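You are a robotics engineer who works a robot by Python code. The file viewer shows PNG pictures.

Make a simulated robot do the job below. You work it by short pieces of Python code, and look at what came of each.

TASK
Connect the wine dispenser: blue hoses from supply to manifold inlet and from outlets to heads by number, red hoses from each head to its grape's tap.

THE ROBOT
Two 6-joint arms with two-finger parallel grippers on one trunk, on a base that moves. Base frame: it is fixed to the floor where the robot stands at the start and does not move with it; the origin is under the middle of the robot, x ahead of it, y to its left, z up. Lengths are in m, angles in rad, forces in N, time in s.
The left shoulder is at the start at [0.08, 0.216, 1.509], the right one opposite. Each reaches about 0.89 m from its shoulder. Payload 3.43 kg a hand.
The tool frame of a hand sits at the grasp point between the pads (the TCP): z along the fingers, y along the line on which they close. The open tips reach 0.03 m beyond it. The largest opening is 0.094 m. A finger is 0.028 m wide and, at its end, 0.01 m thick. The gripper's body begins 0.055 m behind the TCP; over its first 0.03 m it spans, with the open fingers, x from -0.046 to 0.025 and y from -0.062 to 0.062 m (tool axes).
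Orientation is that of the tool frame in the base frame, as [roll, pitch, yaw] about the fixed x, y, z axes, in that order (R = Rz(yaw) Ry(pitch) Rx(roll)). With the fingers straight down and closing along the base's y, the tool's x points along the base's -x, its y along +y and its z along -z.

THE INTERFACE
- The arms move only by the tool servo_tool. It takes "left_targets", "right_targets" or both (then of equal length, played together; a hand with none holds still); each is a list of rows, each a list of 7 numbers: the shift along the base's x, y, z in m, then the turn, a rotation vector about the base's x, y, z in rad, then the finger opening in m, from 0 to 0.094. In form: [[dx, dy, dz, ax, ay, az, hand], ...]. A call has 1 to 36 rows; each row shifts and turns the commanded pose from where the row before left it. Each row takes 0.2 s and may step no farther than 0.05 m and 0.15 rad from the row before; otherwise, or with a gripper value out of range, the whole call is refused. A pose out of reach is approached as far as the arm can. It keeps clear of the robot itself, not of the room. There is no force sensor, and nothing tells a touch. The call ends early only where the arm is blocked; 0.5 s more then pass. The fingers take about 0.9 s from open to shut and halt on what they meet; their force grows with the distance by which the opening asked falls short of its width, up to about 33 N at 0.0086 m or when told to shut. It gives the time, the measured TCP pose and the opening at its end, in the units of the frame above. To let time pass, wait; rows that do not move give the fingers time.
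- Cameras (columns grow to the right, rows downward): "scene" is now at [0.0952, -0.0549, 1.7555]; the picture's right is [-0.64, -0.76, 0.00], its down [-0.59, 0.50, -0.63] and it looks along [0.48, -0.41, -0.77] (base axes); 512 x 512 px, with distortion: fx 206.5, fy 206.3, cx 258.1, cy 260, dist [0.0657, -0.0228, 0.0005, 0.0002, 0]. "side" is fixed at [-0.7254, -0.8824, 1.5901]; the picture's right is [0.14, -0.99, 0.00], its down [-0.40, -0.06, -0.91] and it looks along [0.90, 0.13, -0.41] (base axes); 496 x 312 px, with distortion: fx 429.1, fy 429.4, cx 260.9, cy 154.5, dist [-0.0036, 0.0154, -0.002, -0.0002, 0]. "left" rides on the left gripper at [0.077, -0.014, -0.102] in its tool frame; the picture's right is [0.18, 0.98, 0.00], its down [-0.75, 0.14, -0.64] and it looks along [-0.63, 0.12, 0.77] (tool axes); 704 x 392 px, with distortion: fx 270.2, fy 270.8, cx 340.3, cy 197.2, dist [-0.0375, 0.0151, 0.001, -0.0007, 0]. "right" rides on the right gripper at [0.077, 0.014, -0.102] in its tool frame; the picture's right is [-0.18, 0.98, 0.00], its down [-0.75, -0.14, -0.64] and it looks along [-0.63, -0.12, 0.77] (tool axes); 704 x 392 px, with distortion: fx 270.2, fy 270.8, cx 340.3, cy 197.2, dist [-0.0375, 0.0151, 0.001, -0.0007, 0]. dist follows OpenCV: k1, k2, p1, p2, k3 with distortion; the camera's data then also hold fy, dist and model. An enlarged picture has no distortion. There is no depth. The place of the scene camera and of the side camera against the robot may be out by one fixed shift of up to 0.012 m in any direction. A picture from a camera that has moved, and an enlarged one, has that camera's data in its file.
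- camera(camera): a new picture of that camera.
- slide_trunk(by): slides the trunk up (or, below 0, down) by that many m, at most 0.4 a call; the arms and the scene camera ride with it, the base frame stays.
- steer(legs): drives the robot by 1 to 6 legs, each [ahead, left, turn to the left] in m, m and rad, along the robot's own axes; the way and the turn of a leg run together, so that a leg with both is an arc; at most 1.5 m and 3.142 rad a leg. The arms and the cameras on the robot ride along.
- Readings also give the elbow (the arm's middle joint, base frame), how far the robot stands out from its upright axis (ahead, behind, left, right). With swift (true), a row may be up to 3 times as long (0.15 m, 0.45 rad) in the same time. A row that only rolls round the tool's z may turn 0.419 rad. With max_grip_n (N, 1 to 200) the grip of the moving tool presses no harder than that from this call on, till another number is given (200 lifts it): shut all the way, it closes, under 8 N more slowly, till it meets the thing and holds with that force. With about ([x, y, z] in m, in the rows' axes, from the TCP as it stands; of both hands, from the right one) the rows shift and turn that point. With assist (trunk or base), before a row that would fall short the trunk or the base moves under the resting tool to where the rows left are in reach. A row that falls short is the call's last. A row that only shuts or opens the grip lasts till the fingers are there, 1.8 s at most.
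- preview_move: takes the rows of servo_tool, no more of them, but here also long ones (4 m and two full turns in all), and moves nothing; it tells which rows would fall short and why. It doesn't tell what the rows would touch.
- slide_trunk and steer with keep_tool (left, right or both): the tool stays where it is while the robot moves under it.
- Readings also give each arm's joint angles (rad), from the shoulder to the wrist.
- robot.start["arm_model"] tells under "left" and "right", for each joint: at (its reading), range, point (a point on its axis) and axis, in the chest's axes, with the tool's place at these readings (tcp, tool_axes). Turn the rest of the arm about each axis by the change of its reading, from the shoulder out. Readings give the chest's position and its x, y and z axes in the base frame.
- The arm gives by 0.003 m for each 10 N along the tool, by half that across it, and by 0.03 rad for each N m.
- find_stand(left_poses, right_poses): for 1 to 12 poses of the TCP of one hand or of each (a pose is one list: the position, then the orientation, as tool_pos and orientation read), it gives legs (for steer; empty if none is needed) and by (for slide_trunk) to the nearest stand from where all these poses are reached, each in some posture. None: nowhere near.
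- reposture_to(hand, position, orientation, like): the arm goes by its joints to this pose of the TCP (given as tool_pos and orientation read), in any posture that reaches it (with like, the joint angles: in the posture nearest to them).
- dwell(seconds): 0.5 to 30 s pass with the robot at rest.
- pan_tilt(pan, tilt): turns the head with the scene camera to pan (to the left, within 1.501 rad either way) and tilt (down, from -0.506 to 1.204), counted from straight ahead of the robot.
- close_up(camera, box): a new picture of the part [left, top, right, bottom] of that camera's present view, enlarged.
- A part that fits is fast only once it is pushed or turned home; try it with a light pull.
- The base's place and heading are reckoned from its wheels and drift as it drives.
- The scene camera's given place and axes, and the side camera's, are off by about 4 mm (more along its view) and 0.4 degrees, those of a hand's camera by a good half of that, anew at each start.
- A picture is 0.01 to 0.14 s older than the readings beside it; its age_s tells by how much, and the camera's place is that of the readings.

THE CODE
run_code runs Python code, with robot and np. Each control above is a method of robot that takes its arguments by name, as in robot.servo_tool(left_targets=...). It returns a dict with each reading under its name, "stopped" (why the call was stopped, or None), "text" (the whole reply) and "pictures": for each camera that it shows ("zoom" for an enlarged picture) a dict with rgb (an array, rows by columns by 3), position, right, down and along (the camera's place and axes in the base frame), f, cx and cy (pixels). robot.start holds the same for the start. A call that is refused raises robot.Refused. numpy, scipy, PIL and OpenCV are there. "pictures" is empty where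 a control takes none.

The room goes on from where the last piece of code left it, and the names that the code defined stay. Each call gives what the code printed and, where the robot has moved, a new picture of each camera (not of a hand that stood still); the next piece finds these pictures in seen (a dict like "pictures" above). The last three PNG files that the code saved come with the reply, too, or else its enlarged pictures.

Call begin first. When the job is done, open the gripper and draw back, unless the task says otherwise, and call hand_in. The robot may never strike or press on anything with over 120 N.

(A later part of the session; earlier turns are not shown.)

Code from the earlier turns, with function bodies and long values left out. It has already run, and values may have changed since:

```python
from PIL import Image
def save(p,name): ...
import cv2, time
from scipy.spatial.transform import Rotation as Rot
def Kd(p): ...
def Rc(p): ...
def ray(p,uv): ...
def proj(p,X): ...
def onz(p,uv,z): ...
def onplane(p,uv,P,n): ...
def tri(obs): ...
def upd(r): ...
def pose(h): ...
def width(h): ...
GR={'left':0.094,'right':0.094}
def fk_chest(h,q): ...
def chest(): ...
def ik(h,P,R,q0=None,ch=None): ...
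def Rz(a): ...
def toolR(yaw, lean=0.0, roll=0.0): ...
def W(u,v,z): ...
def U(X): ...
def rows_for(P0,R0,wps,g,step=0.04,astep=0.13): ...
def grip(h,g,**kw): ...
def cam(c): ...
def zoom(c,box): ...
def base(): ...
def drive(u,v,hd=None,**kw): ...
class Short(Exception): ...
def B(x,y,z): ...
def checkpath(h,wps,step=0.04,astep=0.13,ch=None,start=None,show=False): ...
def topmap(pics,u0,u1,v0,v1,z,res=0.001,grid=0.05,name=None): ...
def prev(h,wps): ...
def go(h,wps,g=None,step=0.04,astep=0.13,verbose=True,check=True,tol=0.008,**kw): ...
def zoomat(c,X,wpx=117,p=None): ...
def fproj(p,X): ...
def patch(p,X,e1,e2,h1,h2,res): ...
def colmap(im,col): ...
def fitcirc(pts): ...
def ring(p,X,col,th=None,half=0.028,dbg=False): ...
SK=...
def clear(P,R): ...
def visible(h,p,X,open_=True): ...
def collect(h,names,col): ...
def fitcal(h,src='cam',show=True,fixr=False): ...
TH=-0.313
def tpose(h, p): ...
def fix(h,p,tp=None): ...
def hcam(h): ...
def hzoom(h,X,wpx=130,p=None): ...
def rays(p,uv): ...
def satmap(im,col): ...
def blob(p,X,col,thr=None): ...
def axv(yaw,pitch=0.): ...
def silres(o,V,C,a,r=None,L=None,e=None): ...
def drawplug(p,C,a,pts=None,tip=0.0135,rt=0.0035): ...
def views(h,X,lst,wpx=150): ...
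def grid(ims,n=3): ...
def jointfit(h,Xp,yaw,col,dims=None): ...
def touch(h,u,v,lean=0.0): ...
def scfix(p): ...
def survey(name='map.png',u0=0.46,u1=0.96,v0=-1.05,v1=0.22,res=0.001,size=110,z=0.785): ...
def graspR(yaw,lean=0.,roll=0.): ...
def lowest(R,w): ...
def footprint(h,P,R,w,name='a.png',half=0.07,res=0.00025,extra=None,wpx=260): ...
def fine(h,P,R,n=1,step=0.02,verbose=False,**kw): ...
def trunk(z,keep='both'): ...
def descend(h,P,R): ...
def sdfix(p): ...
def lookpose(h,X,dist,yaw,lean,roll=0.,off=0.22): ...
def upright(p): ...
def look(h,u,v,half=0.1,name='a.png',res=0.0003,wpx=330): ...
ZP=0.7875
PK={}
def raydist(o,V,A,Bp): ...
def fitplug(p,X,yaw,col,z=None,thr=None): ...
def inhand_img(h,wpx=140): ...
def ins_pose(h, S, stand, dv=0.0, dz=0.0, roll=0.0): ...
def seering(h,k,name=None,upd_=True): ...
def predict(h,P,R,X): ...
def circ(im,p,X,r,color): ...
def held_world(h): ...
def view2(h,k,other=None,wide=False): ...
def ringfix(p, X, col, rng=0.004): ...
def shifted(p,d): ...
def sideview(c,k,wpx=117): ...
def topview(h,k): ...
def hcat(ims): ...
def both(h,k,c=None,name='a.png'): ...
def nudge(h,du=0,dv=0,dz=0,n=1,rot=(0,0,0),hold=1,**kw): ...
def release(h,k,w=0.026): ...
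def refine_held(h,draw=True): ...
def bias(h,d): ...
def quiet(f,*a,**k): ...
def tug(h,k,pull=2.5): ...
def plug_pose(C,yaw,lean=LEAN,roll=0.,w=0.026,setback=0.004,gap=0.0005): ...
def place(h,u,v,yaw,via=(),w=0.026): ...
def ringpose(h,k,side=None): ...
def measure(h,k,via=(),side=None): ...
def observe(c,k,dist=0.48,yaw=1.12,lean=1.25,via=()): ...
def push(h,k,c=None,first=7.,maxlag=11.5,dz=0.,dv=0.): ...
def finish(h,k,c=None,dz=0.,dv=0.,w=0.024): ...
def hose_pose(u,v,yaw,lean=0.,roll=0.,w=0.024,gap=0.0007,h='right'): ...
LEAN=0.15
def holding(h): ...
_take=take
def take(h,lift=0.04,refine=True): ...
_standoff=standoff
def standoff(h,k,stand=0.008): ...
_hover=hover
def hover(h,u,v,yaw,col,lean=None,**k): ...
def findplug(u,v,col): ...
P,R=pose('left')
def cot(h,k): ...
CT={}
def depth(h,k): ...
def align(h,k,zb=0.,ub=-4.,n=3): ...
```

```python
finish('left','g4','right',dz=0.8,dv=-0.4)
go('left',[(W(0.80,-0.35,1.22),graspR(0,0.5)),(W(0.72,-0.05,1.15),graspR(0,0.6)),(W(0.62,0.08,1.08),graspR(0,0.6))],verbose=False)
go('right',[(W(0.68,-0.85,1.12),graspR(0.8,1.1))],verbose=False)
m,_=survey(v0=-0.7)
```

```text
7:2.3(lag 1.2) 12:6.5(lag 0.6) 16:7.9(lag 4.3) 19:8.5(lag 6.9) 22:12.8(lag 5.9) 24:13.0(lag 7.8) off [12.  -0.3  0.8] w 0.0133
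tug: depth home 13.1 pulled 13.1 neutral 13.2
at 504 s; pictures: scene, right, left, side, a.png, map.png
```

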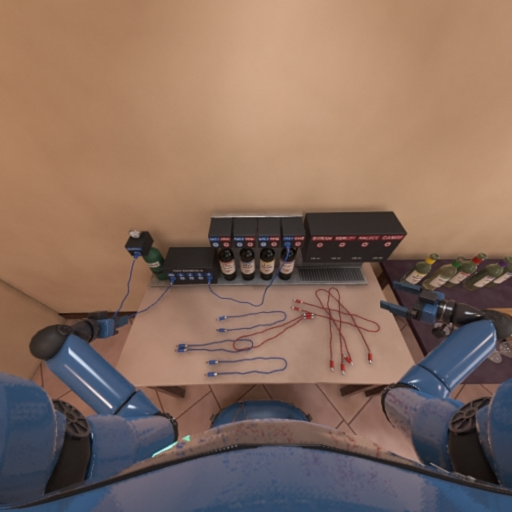

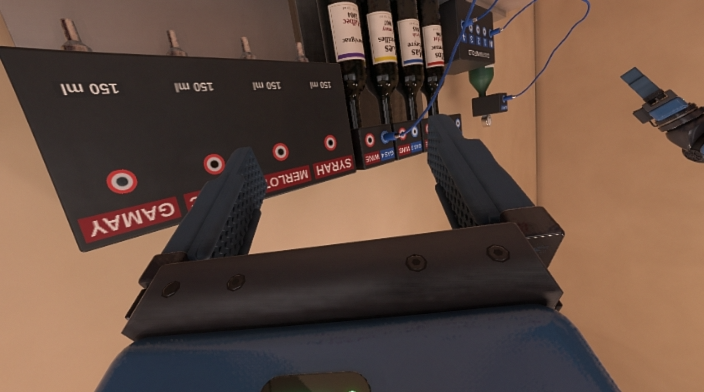

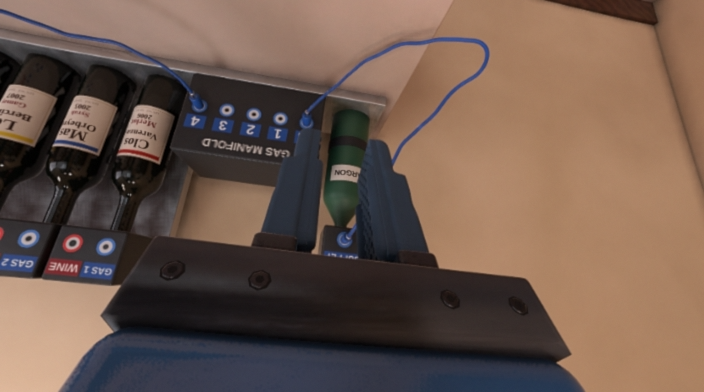

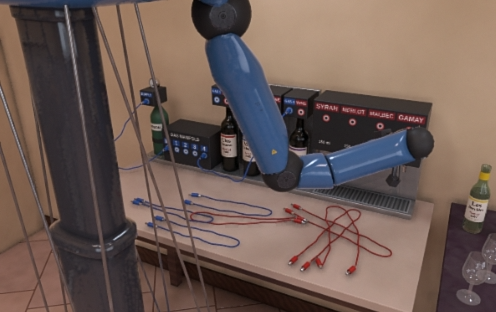

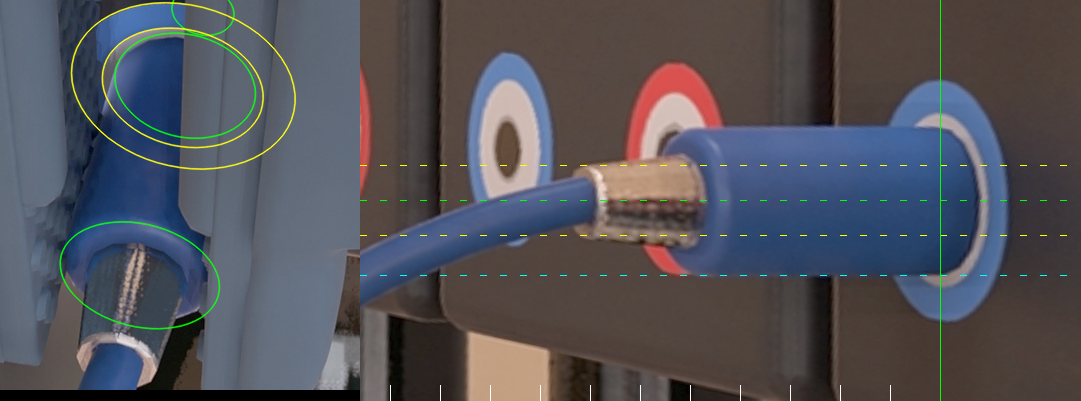

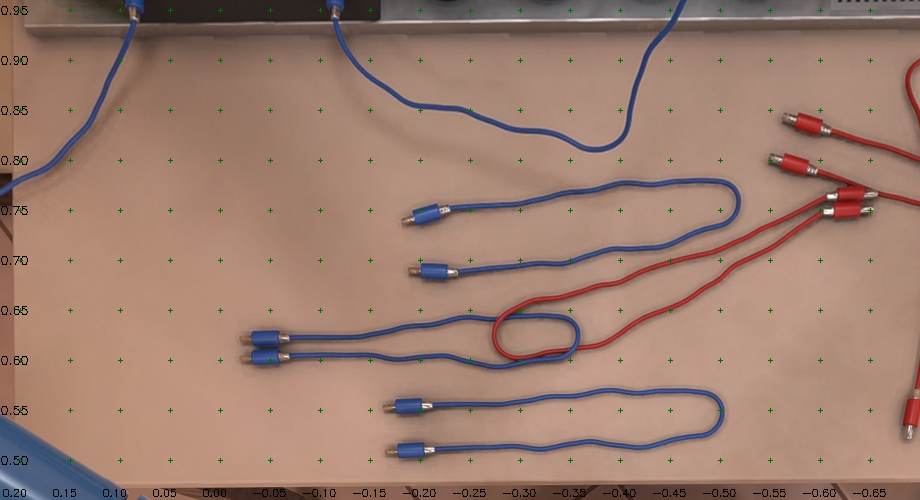

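```python
trunk(1.38,keep='left')
hover('left',0.746,-0.207,1.85,'b',via=[(W(0.66,-0.1,0.97),graspR(0.9,0.25)),(W(0.73,-0.19,0.92),graspR(1.8,0.15))])
```

```text
chest 1.3834 [0.6192 0.0826 1.081 ] [ 0.6811 -0.8482  0.9968]
plug [ 0.7468 -0.2097  0.7887] 1.852 med 0.163 reach None c [-0.0055 -0.      0.0259]
at 511 s; pictures: scene, right, left, side, a.png
```

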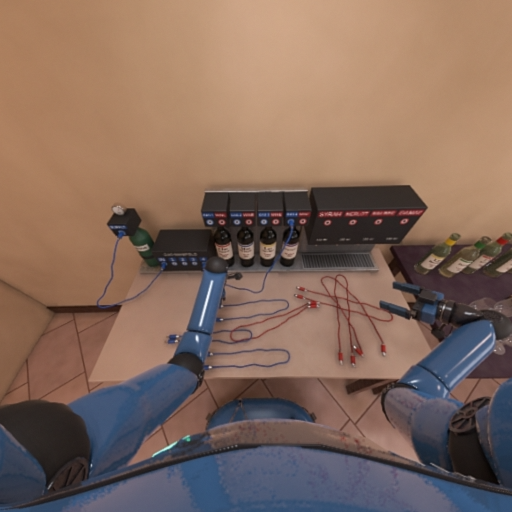

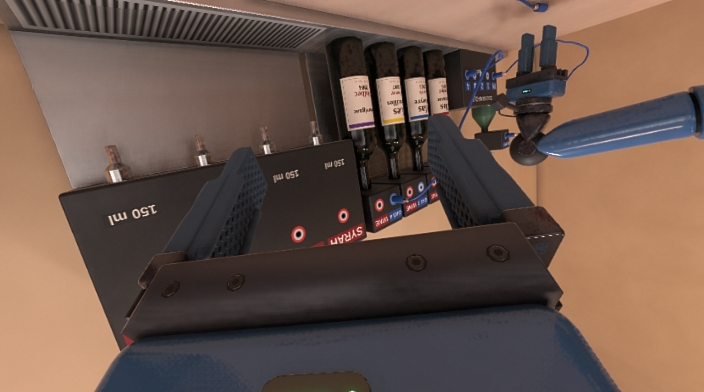

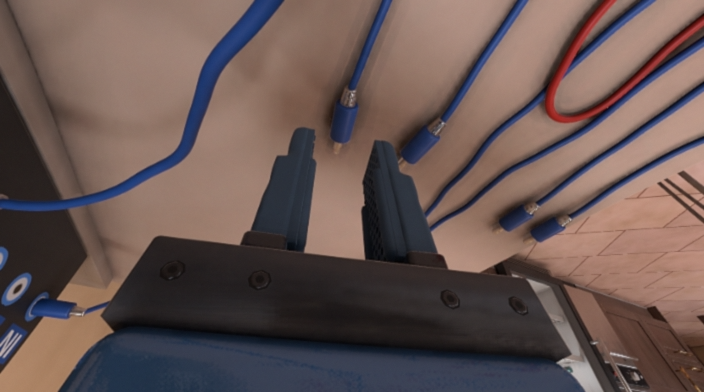

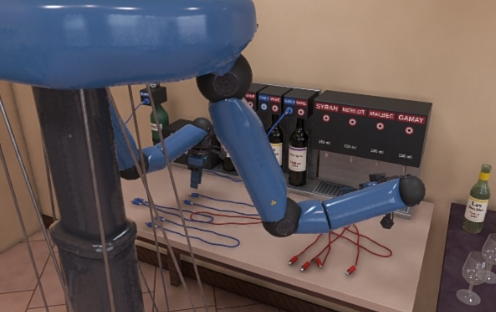

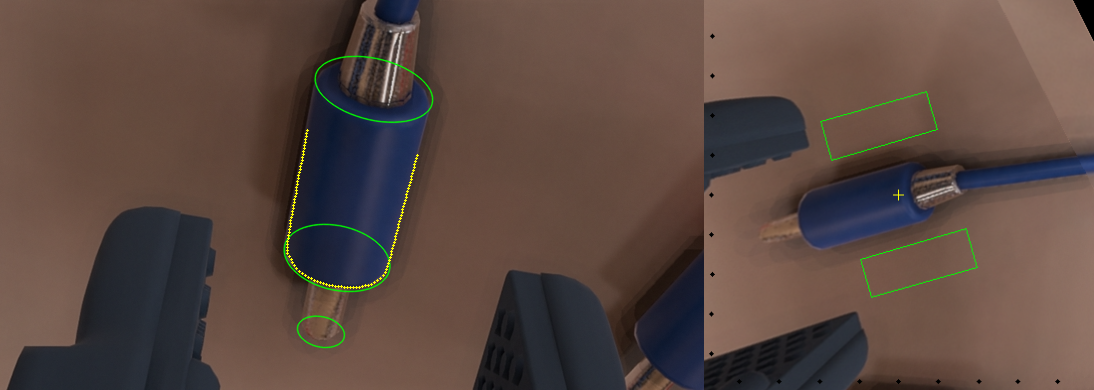

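```python
for i,k in enumerate(['m1','m2','m3']): SK[k]=SK['IN']+(SK['m4']-SK['IN'])*(i+1)/4
take('left')
go('left',[(W(0.75,-0.13,0.90),graspR(1.1,0.15)),(W(0.81,-0.09,0.90),graspR(0.2,0.15))],step=0.02,astep=0.1,verbose=False)
standoff('left','m3')
observe('right','m3',dist=0.62,yaw=1.05,lean=1.02)
align('left','m3',zb=0)
both('left','m3','right')
```

```text
grasp err [-0.6 -0.3 -0.8]
width 0.0135 c [-0.0057  0.      0.025 ] lean 0.155
held shift y,up mm -0.27 -0.08 res 0.04
held shift y,up mm 0.03 -0.03 res 0.04
fine err [ 0.1  0.4 -0.5] [-0.001  0.004  0.002]
observer [ 0.6922 -0.4991  1.0798] [0.162 0.259]
align (-7.0 1.2 -1.4) (-4.2 -1.1 0.3) (-4.2 -0.0 0.0)
left ring shift [-0.   0.1 -0.9] score 26.4 tip-ring mm [-4.3 -0.   0.1]
right ring shift [ 0.  -2.6  0.9] score 46.9
at 525 s; pictures: scene, right, left, side, b.png, a.png
```

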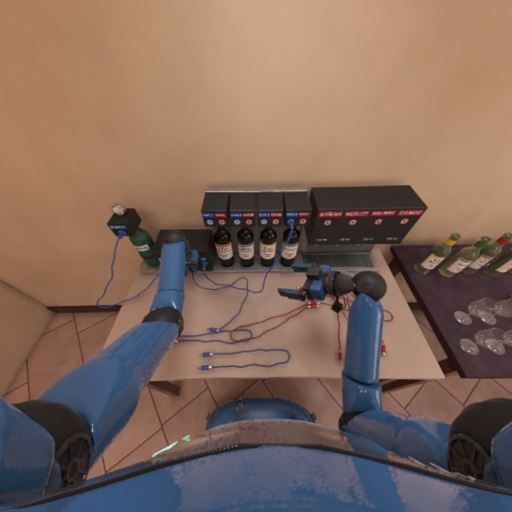

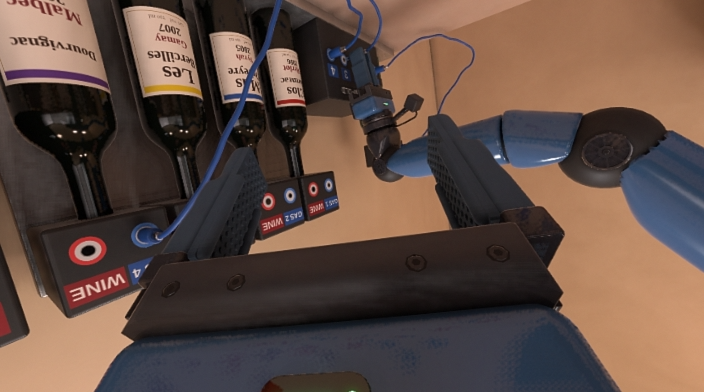

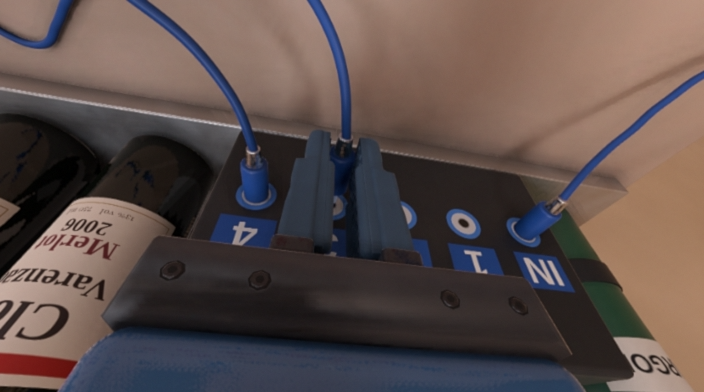

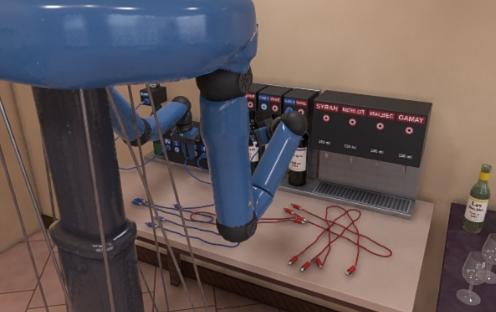

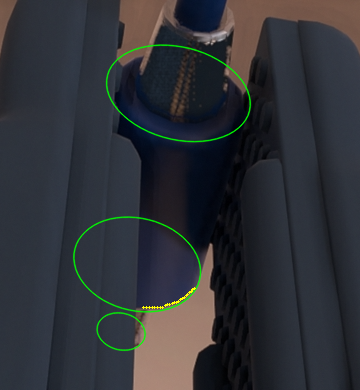

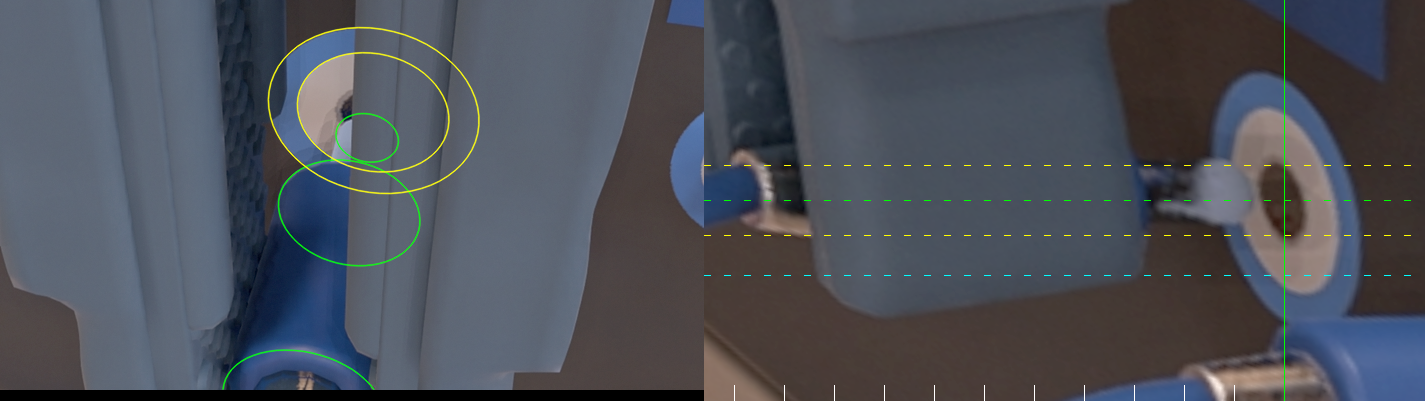

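```python
def park_left(): go('left',[(W(0.74,-0.02,1.02),graspR(0,0.4)),(W(0.62,0.08,1.06),graspR(0,0.6))],verbose=False)
finish('left','m3','right',dz=-0.5)
park_left()
go('right',[(W(0.66,-0.8,1.08),graspR(0.8,1.1))],verbose=False)
m,_=survey(v0=-0.7)
```

```text
7:1.2(lag -1.0) 12:5.5(lag 1.5) 16:7.0(lag 3.8) 19:8.4(lag 5.3) 22:11.8(lag 4.9) 24:12.6(lag 6.2) 26:12.5(lag 7.9) off [13.8  0.  -1.1] w 0.0135
tug: depth home 12.5 pulled 12.6 neutral 12.6
at 541 s; pictures: scene, right, left, side, a.png, map.png
```

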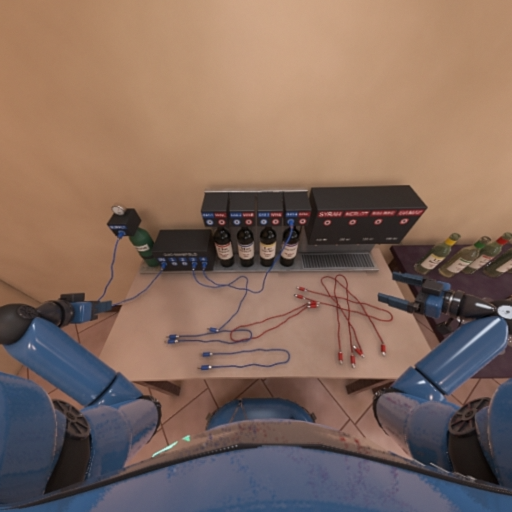

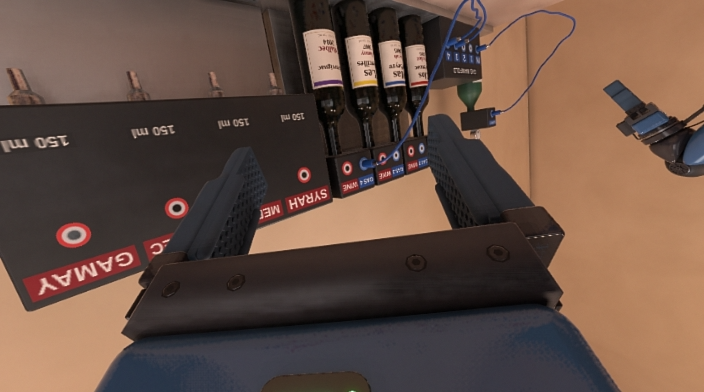

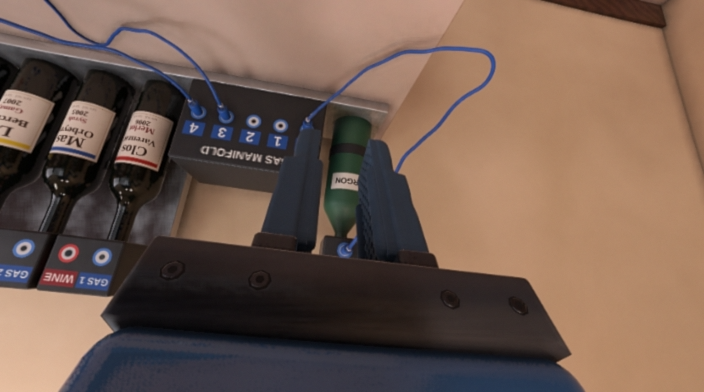

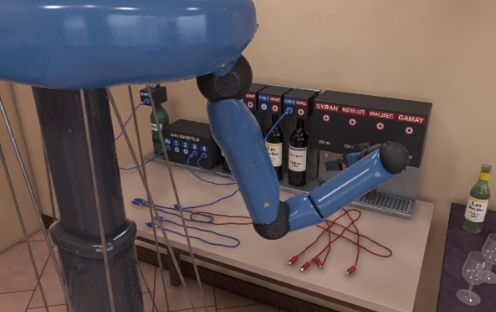

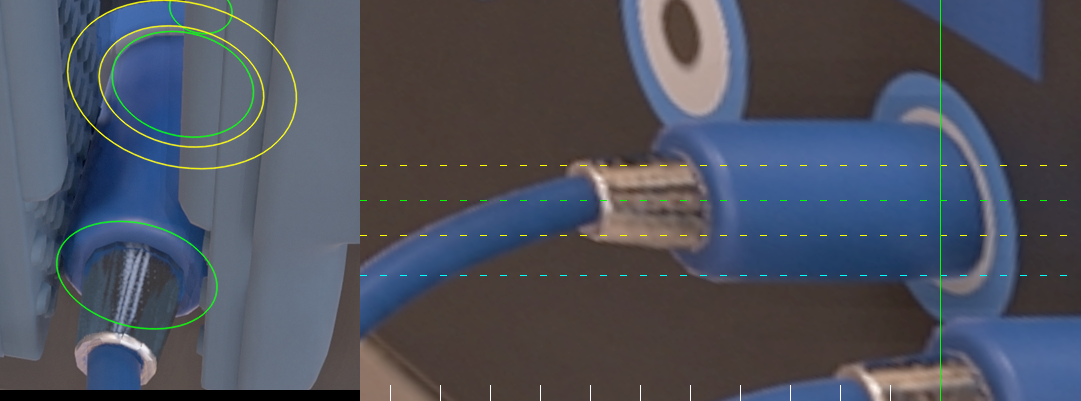

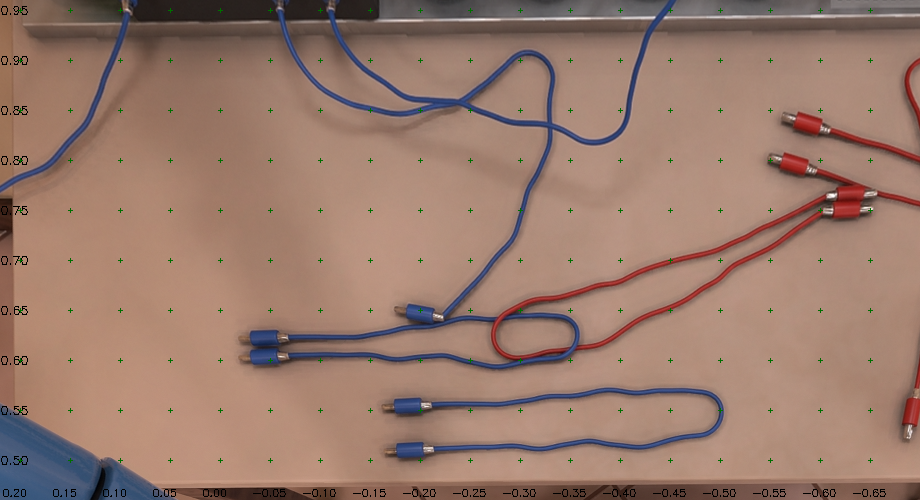

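```python
def drag(h,u,v,yaw,moves,via=(),w=0.022,up=0.06,pic='b.png',force=15):
    Pg,Rg=hose_pose(u,v,yaw,w=w,h=h,gap=0.0004)
    go(h,list(via)+[(Pg+[0,0,0.05],Rg)],g=w,verbose=False)
    if pic: Image.fromarray(cv2.resize(footprint(h,Pg,Rg,w,name=None),(360,360),interpolation=cv2.INTER_AREA)).save(pic)
    descend(h,Pg,Rg);grip(h,0.0,max_grip_n=force);print('width',width(h))
    if not 0.002<width(h)<0.007: grip(h,w);go(h,[(Pg+[0,0,0.05],Rg)],verbose=False);raise Short('hose not held')
    wps=[(Pg+W(a,b,c),graspR(yaw+d)) for a,b,c,d in moves]
    go(h,wps,step=0.012,astep=0.08,verbose=False);grip(h,w)
    go(h,[(wps[-1][0]+[0,0,up],wps[-1][1])],verbose=False)
drag('left',0.684,-0.261,-0.72,[(0.012,0.005,0.012,0),(0.04,0.05,0.012,-0.1),(0.04,0.05,0.002,-0.1)],via=[(W(0.66,-0.1,0.95),graspR(-0.4,0.2))])
go('left',[(W(0.66,-0.12,0.88),graspR(0.3,0.1))],verbose=False)
look('left',0.68,-0.16,0.07)
```

```text
fine err [ 1.   0.3 -0.6] [ 0.004 -0.     0.001]
width 0.0043
at 553 s; pictures: scene, left, side, b.png, a.png
```

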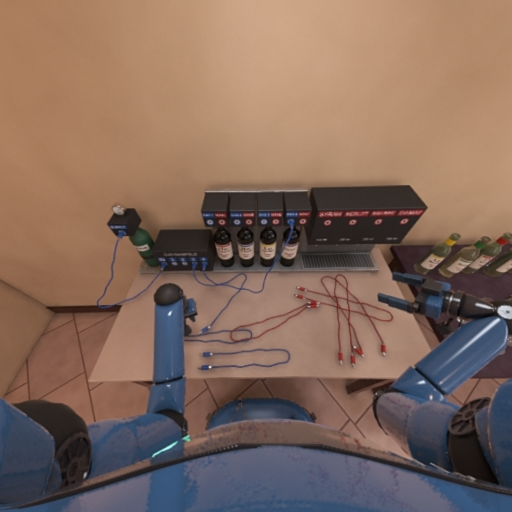

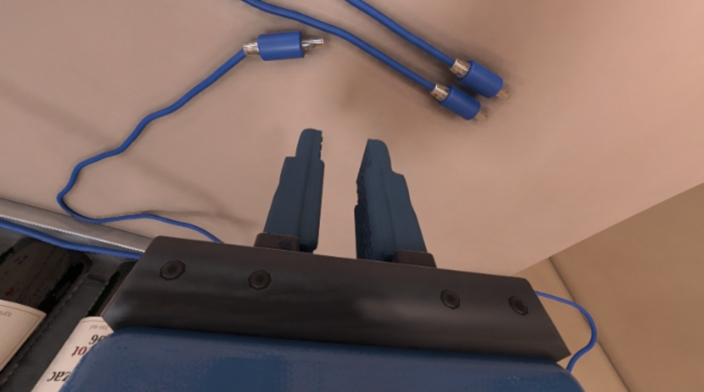

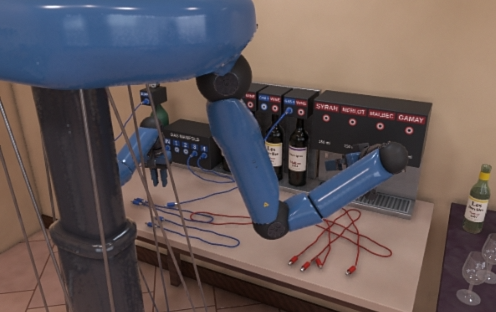

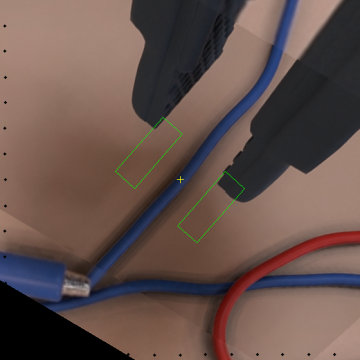

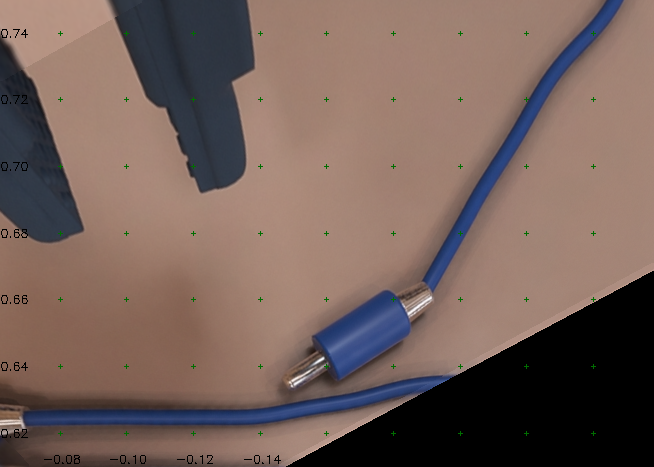

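```python
drag('left',0.690,-0.206,-0.52,[(0.005,0.005,0.015,0),(0.04,0.05,0.015,-0.2),(0.075,0.09,0.012,-0.45),(0.075,0.09,0.002,-0.45)],pic=None)
go('left',[(W(0.68,-0.06,0.88),graspR(0.3,0.1))],verbose=False)
look('left',0.71,-0.09,0.07)
```

```text
fine err [-2.4  0.5 -0.4] [-0.002 -0.003  0.003]
width 0.0045
at 567 s; pictures: scene, left, side, a.png
```

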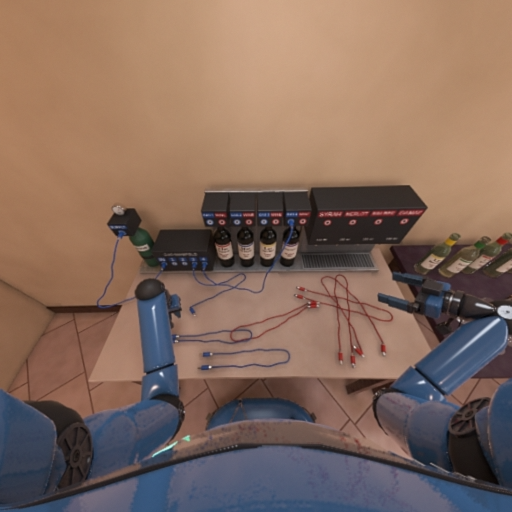

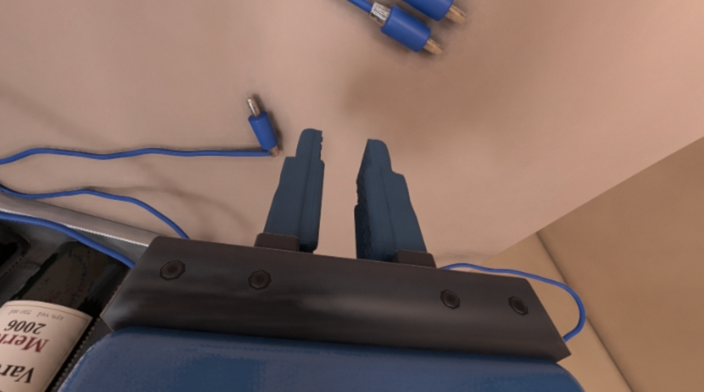

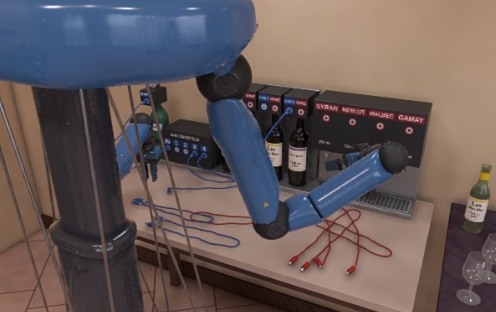

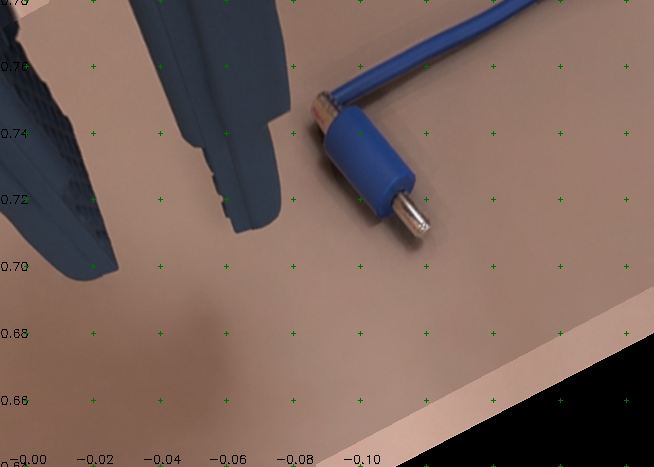

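```python
def tiltR(yaw,lean,tilt): return Rot.from_rotvec(W(0,-tilt,0)).as_matrix()@graspR(yaw,lean)
hover('left',0.731,-0.103,-2.5,'b',via=[(W(0.71,-0.09,0.88),graspR(-1.2,0.1))],setback=0.0025,w=0.023)
```

```text
plug [ 0.7295 -0.1016  0.7887] -2.453 med 0.133 reach None c [-0.004   0.      0.0256]
at 572 s; pictures: scene, left, side, a.png
```

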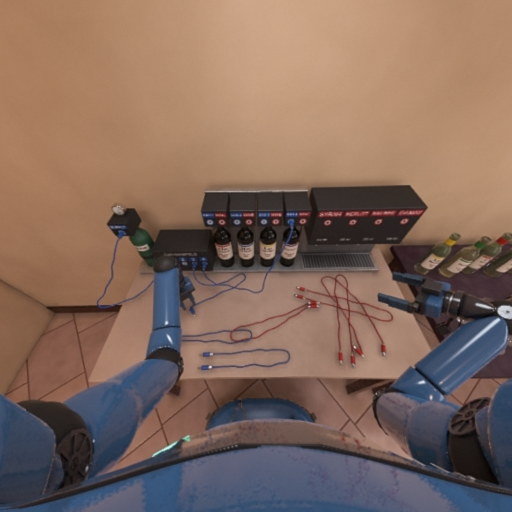

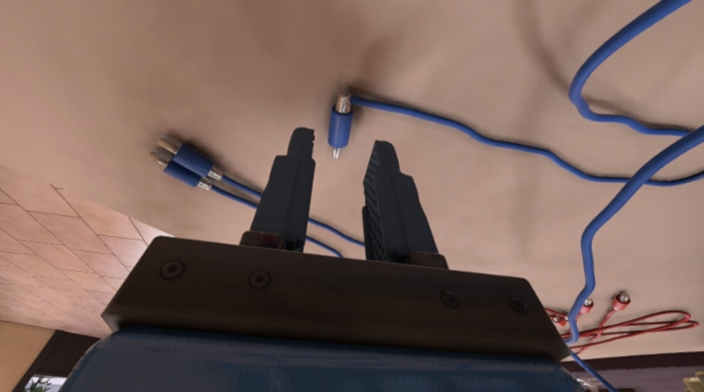

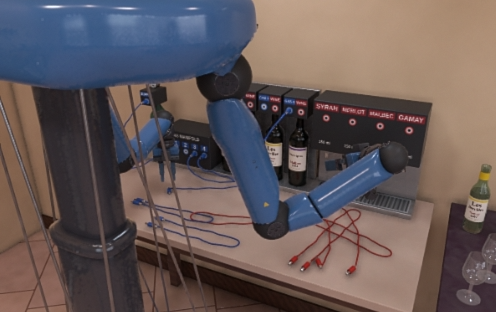

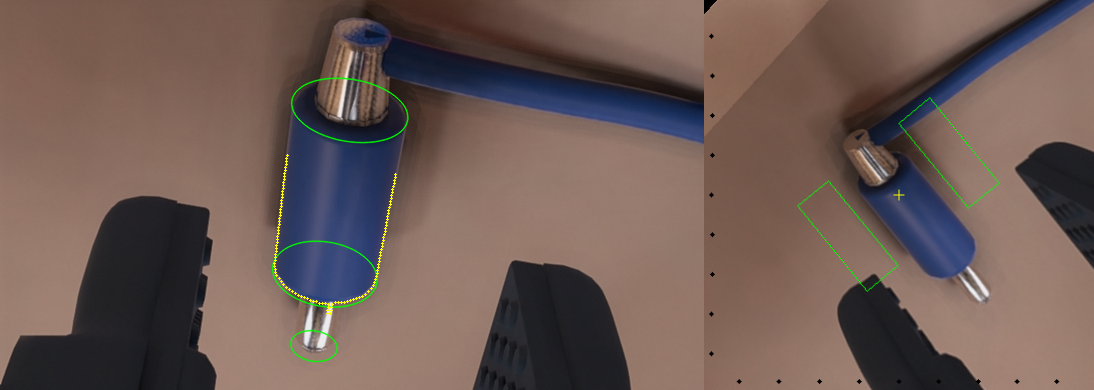

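```python
def turnplug(h,C,yaw,newyaw,rev=False,ahead=0.005,shift=(0,0),w=0.024,via=()):
    # C, yaw: plug centre (base frame) and heading (table frame); turns it about its collar
    off=np.pi if rev else 0.
    def wrap(a): return (a+np.pi)%(2*np.pi)-np.pi
    g0=wrap(yaw+off);F=C-0.021*axv(TH+yaw)
    def gp(y,F,dz):
        c=U(F+(0.021+ahead)*axv(TH+y));P,R=hose_pose(c[0],c[1],g0+(y-yaw),w=w,h=h,gap=0.0008);return P+[0,0,dz],R
    P,R=gp(yaw,F,0)
    go(h,list(via)+[(P+[0,0,0.045],R)],g=w,verbose=False);descend(h,P,R);grip(h,0.0,max_grip_n=15);holding(h)
    sh=W(shift[0],shift[1],0)
    wps=[gp(yaw,F,0.012)]+[gp(yaw+(newyaw-yaw)*t,F+sh*t,0.012) for t in np.linspace(0,1,5)[1:]]+[gp(newyaw,F+sh,0.001)]
    go(h,wps,step=0.012,astep=0.1,verbose=False);grip(h,w);go(h,[(wps[-1][0]+[0,0,0.05],wps[-1][1])],verbose=False)
    return U(F+sh+0.021*axv(TH+newyaw))
k=PK['left'];y0=k['yaw']-TH
c=turnplug('left',k['C'],y0,2.0-2*np.pi,rev=True,via=[(W(0.72,-0.1,0.87),graspR(-1.0))]);print(c)
hover('left',c[0],c[1],2.0,'b',via=[(W(c[0],c[1],0.88),graspR(0.5,0.05))])
```

```text
fine err [ 1.7 -0.4 -0.8] [-0.002  0.005  0.001]
[ 0.737  -0.0692  0.7887]
plug [ 0.7369 -0.0709  0.7887] 2.017 med 0.147 reach None c [-0.0055  0.      0.0259]
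at 592 s; pictures: scene, left, side, a.png
```

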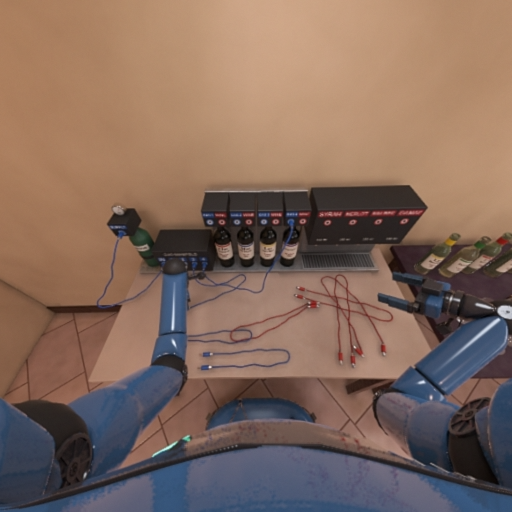

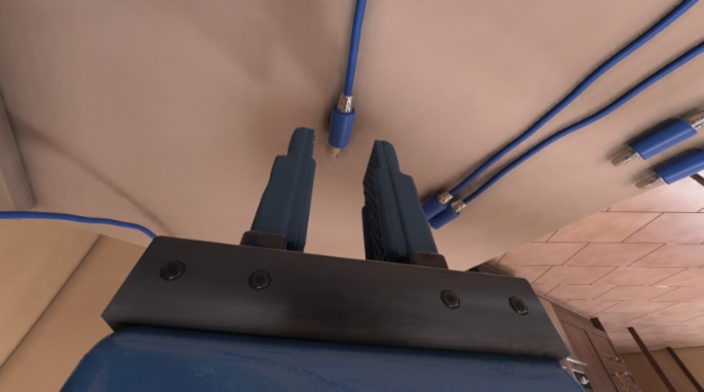

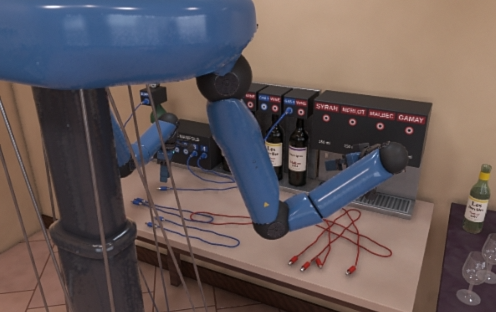

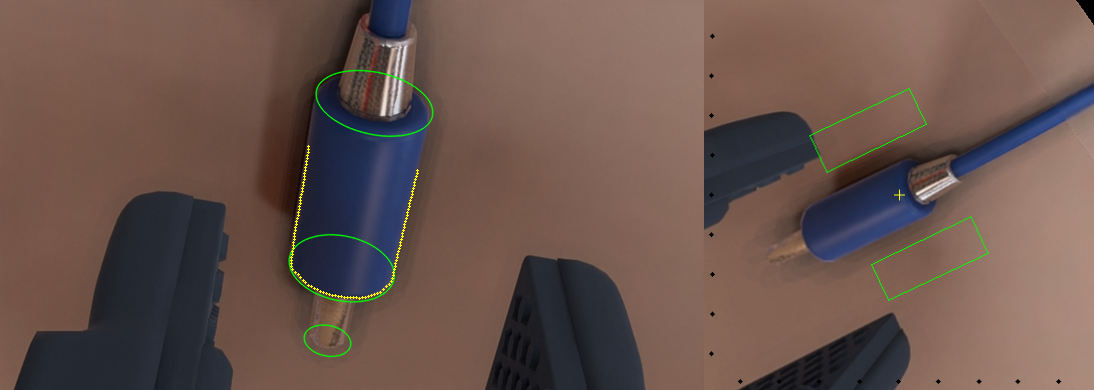

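```python
take('left')
go('left',[(W(0.70,-0.03,0.90),graspR(1.5,0.15))],step=0.02,verbose=False)
trunk(1.509)
go('left',[(W(0.64,0.05,1.03),tiltR(0.9,0.15,0.2)),(W(0.70,-0.05,1.16),tiltR(0.3,0.15,0.5)),(W(0.80,-0.25,1.18),graspR(0,0.45)),(W(0.84,-0.39,1.15),graspR(0,0.25))],step=0.02,astep=0.1,verbose=False)
standoff('left','g3')
observe('right','g3',dist=0.5,yaw=1.12,lean=1.2)
align('left','g3',zb=-0.2)
both('left','g3','right')
```

```text
grasp err [-0.3 -0.5 -0.2]
width 0.0136 c [-0.0061  0.      0.026 ] lean 0.15
held shift y,up mm -0.15 -0.69 res 0.02
held shift y,up mm 0.06 -0.0 res 0.03
chest 1.5087 [ 0.7007 -0.0303  0.8985] [ 0.6627 -0.7978  1.0787]
fine err [ 1.9 -0.3 -0.3] [-0.001  0.004  0.002]
observer [ 0.7616 -0.7506  1.2234] [0.093 0.381]
align (-6.3 -0.9 -0.4) (-4.4 -0.2 -0.2)
left ring shift [-0.   0.2 -0.4] score 26.9 tip-ring mm [-4.9 -0.2  0.2]
right ring shift [-0.  -1.1  0.8] score 57.6
at 615 s; pictures: scene, right, left, side, b.png, a.png
```

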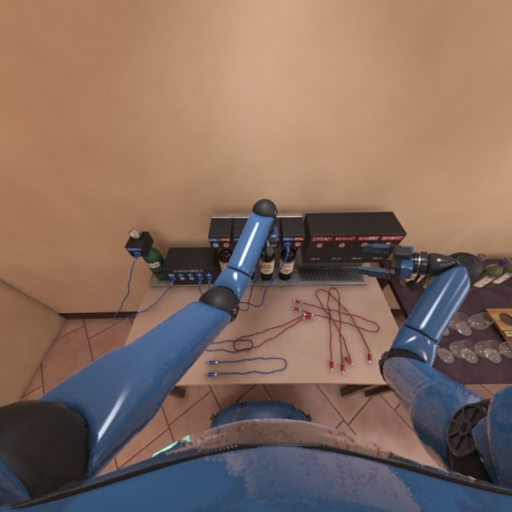

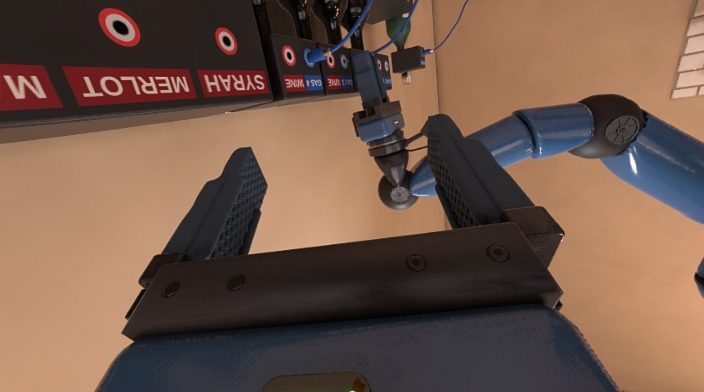

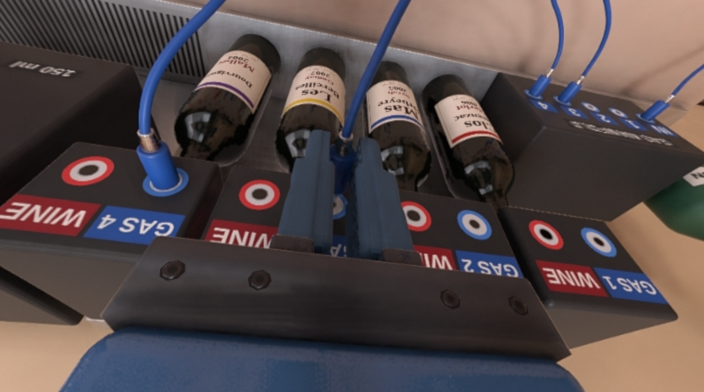

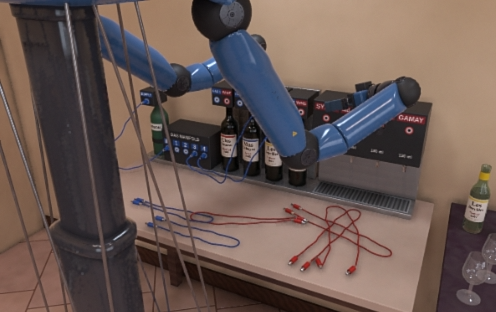

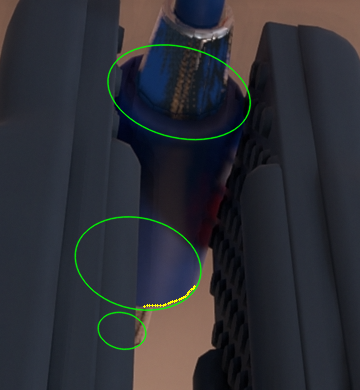

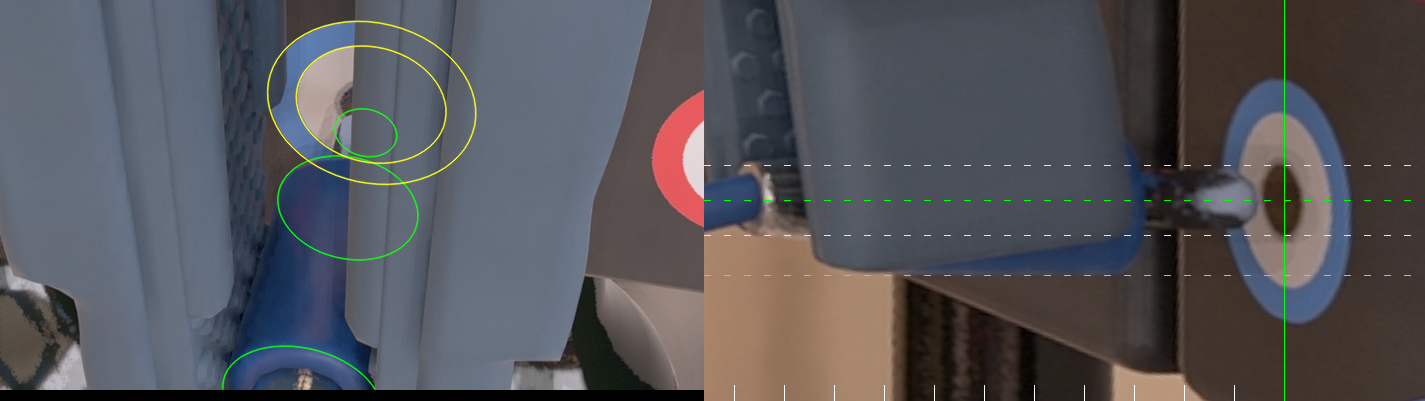

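```python
finish('left','g3','right')
go('left',[(W(0.80,-0.3,1.22),graspR(0,0.5)),(W(0.72,-0.05,1.15),graspR(0,0.6)),(W(0.62,0.08,1.08),graspR(0,0.6))],verbose=False)
go('right',[(W(0.66,-0.85,1.12),graspR(0.8,1.1))],verbose=False)
m,_=survey(v0=-0.7)
```

```text
7:1.1(lag 0.1) 12:5.0(lag 1.8) 16:7.0(lag 4.3) 19:7.7(lag 6.0) 22:8.9(lag 8.3) 24:12.8(lag 5.9) 26:12.7(lag 8.2) off [12.9 -0.1 -0.2] w 0.0136
tug: depth home 12.7 pulled 12.8 neutral 12.8
at 630 s; pictures: scene, right, left, side, a.png, map.png
```

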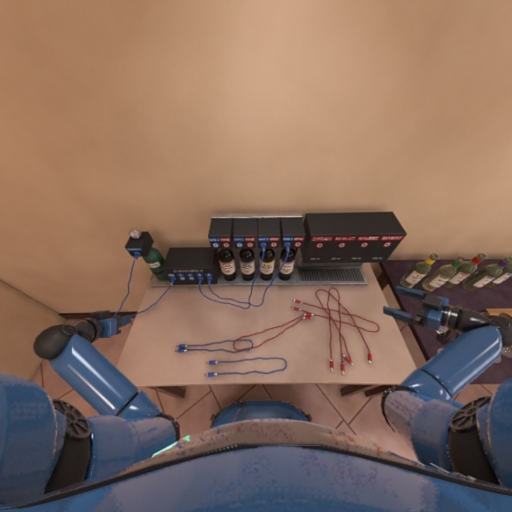

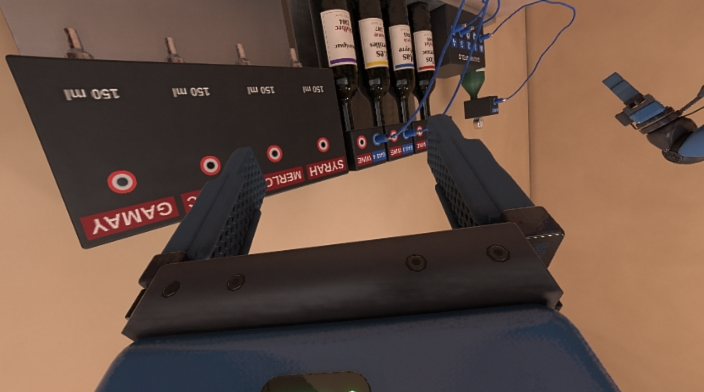

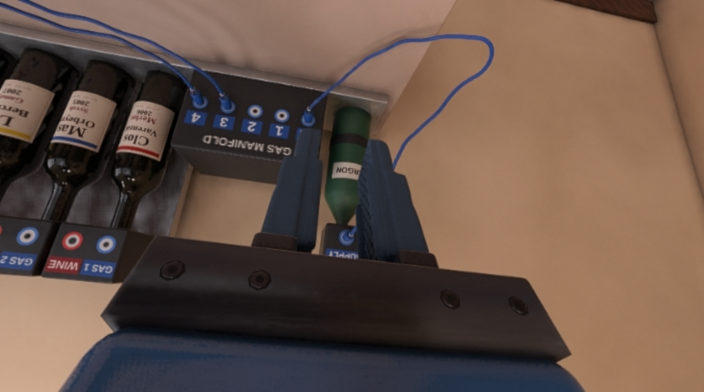

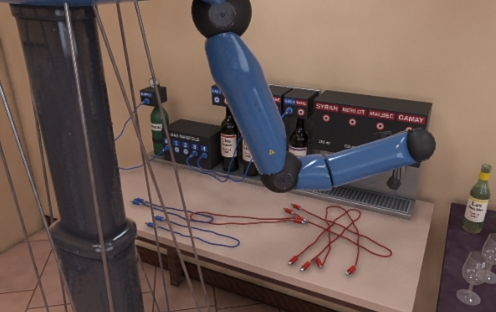

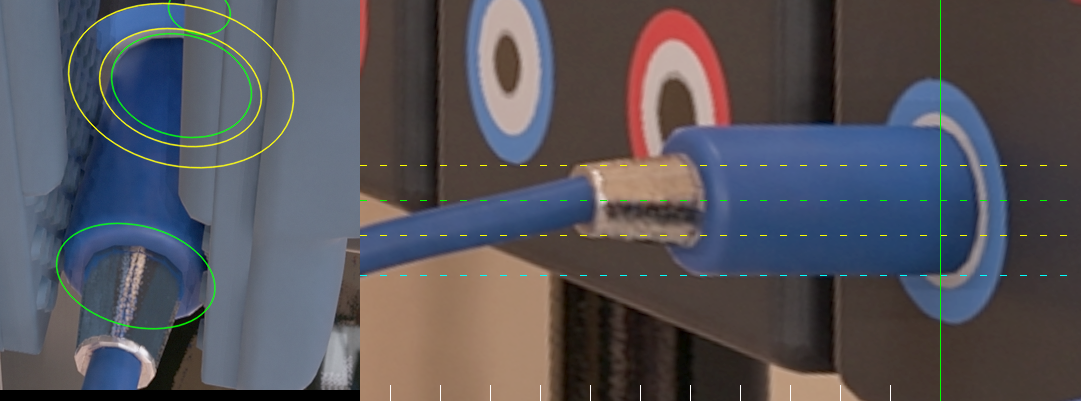

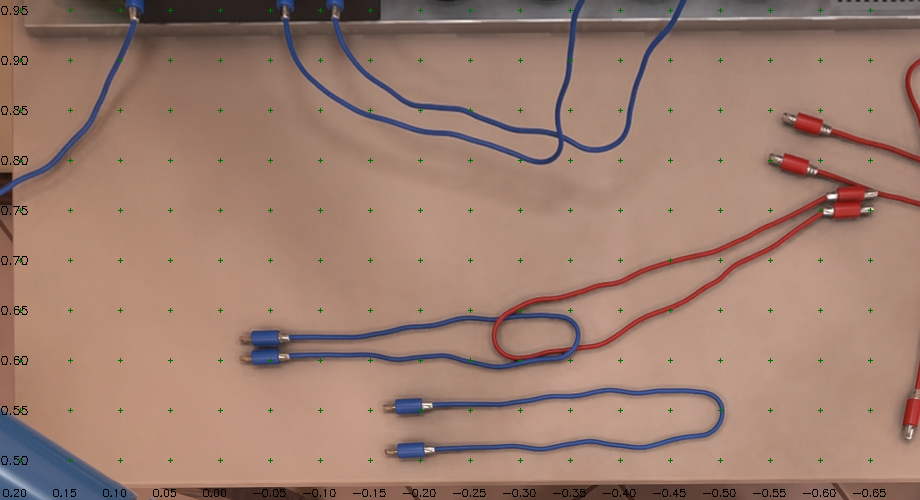

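```python
Pg,Rg=hose_pose(0.631,-0.357,0.0,w=0.022,h='left',gap=0.0008)
go('left',[(W(0.62,-0.05,0.98),graspR(0,0.3)),(Pg+[0,0,0.05],Rg)],g=0.022,verbose=False)
Image.fromarray(cv2.resize(footprint('left',Pg,Rg,0.022,name=None),(400,400),interpolation=cv2.INTER_AREA)).save('b.png')
path=[(W(0.64,-0.31,0.90),graspR(0.2,0,-0.2)),(W(0.65,-0.28,1.02),graspR(0.9,0,-0.5)),(W(0.66,-0.27,1.12),graspR(1.4,0,-0.75)),(W(0.67,-0.25,1.22),graspR(1.7,0,-1.0))]
print(prev('left',[(Pg,Rg)]+path))
```

```text
None
at 633 s; pictures: scene, left, side, b.png
```

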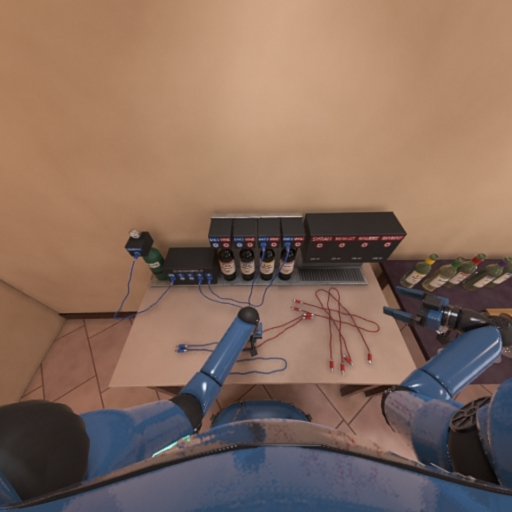

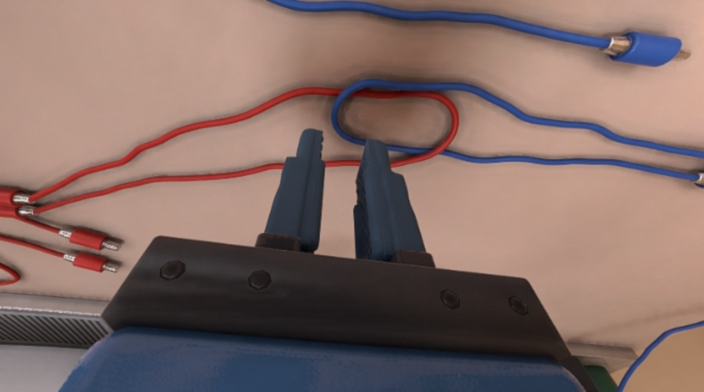

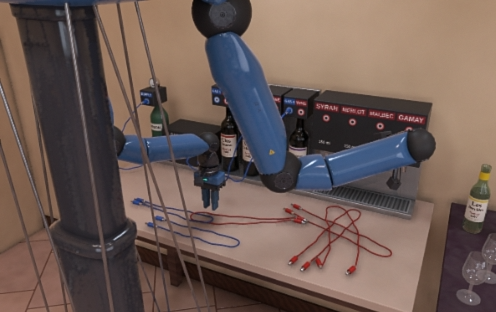

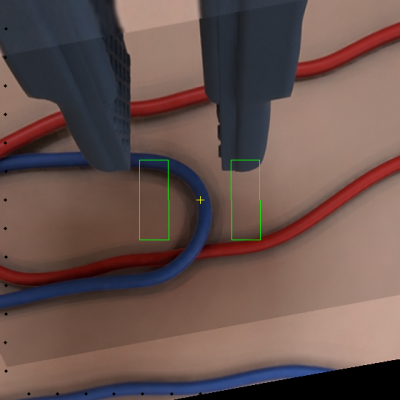

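```python
Pg,Rg=hose_pose(0.6285,-0.3565,0.0,w=0.026,h='left',gap=0.0008);GR['left']=0.026
descend('left',Pg,Rg);grip('left',0.0,max_grip_n=15);print(width('left'))
if not 0.002<width('left')<0.0065: raise Short('not just one hose')
go('left',[(Pg+[0,0,0.02],Rg)]+path[:2],step=0.015,astep=0.08,verbose=False)
za=zoom('side',[130,110,310,260])
go('left',path[2:],step=0.015,astep=0.08)
zb=zoom('side',[130,110,310,260])
Image.fromarray(hcat([za['rgb'],zb['rgb']])).save('a.png')
```

```text
fine err [-0.7 -0.4  1.9] [0.004 0.003 0.005]
0.0045
left at [ 0.6699 -0.2511  1.22  ] err [-0.1 -1.1  0. ] ang [-0.003 -0.    -0.004] w 0.0045 q [-0.445, -0.243, 0.0, 2.538, -0.48, -1.398, 1.997]
at 646 s; pictures: scene, left, side, a.png
```

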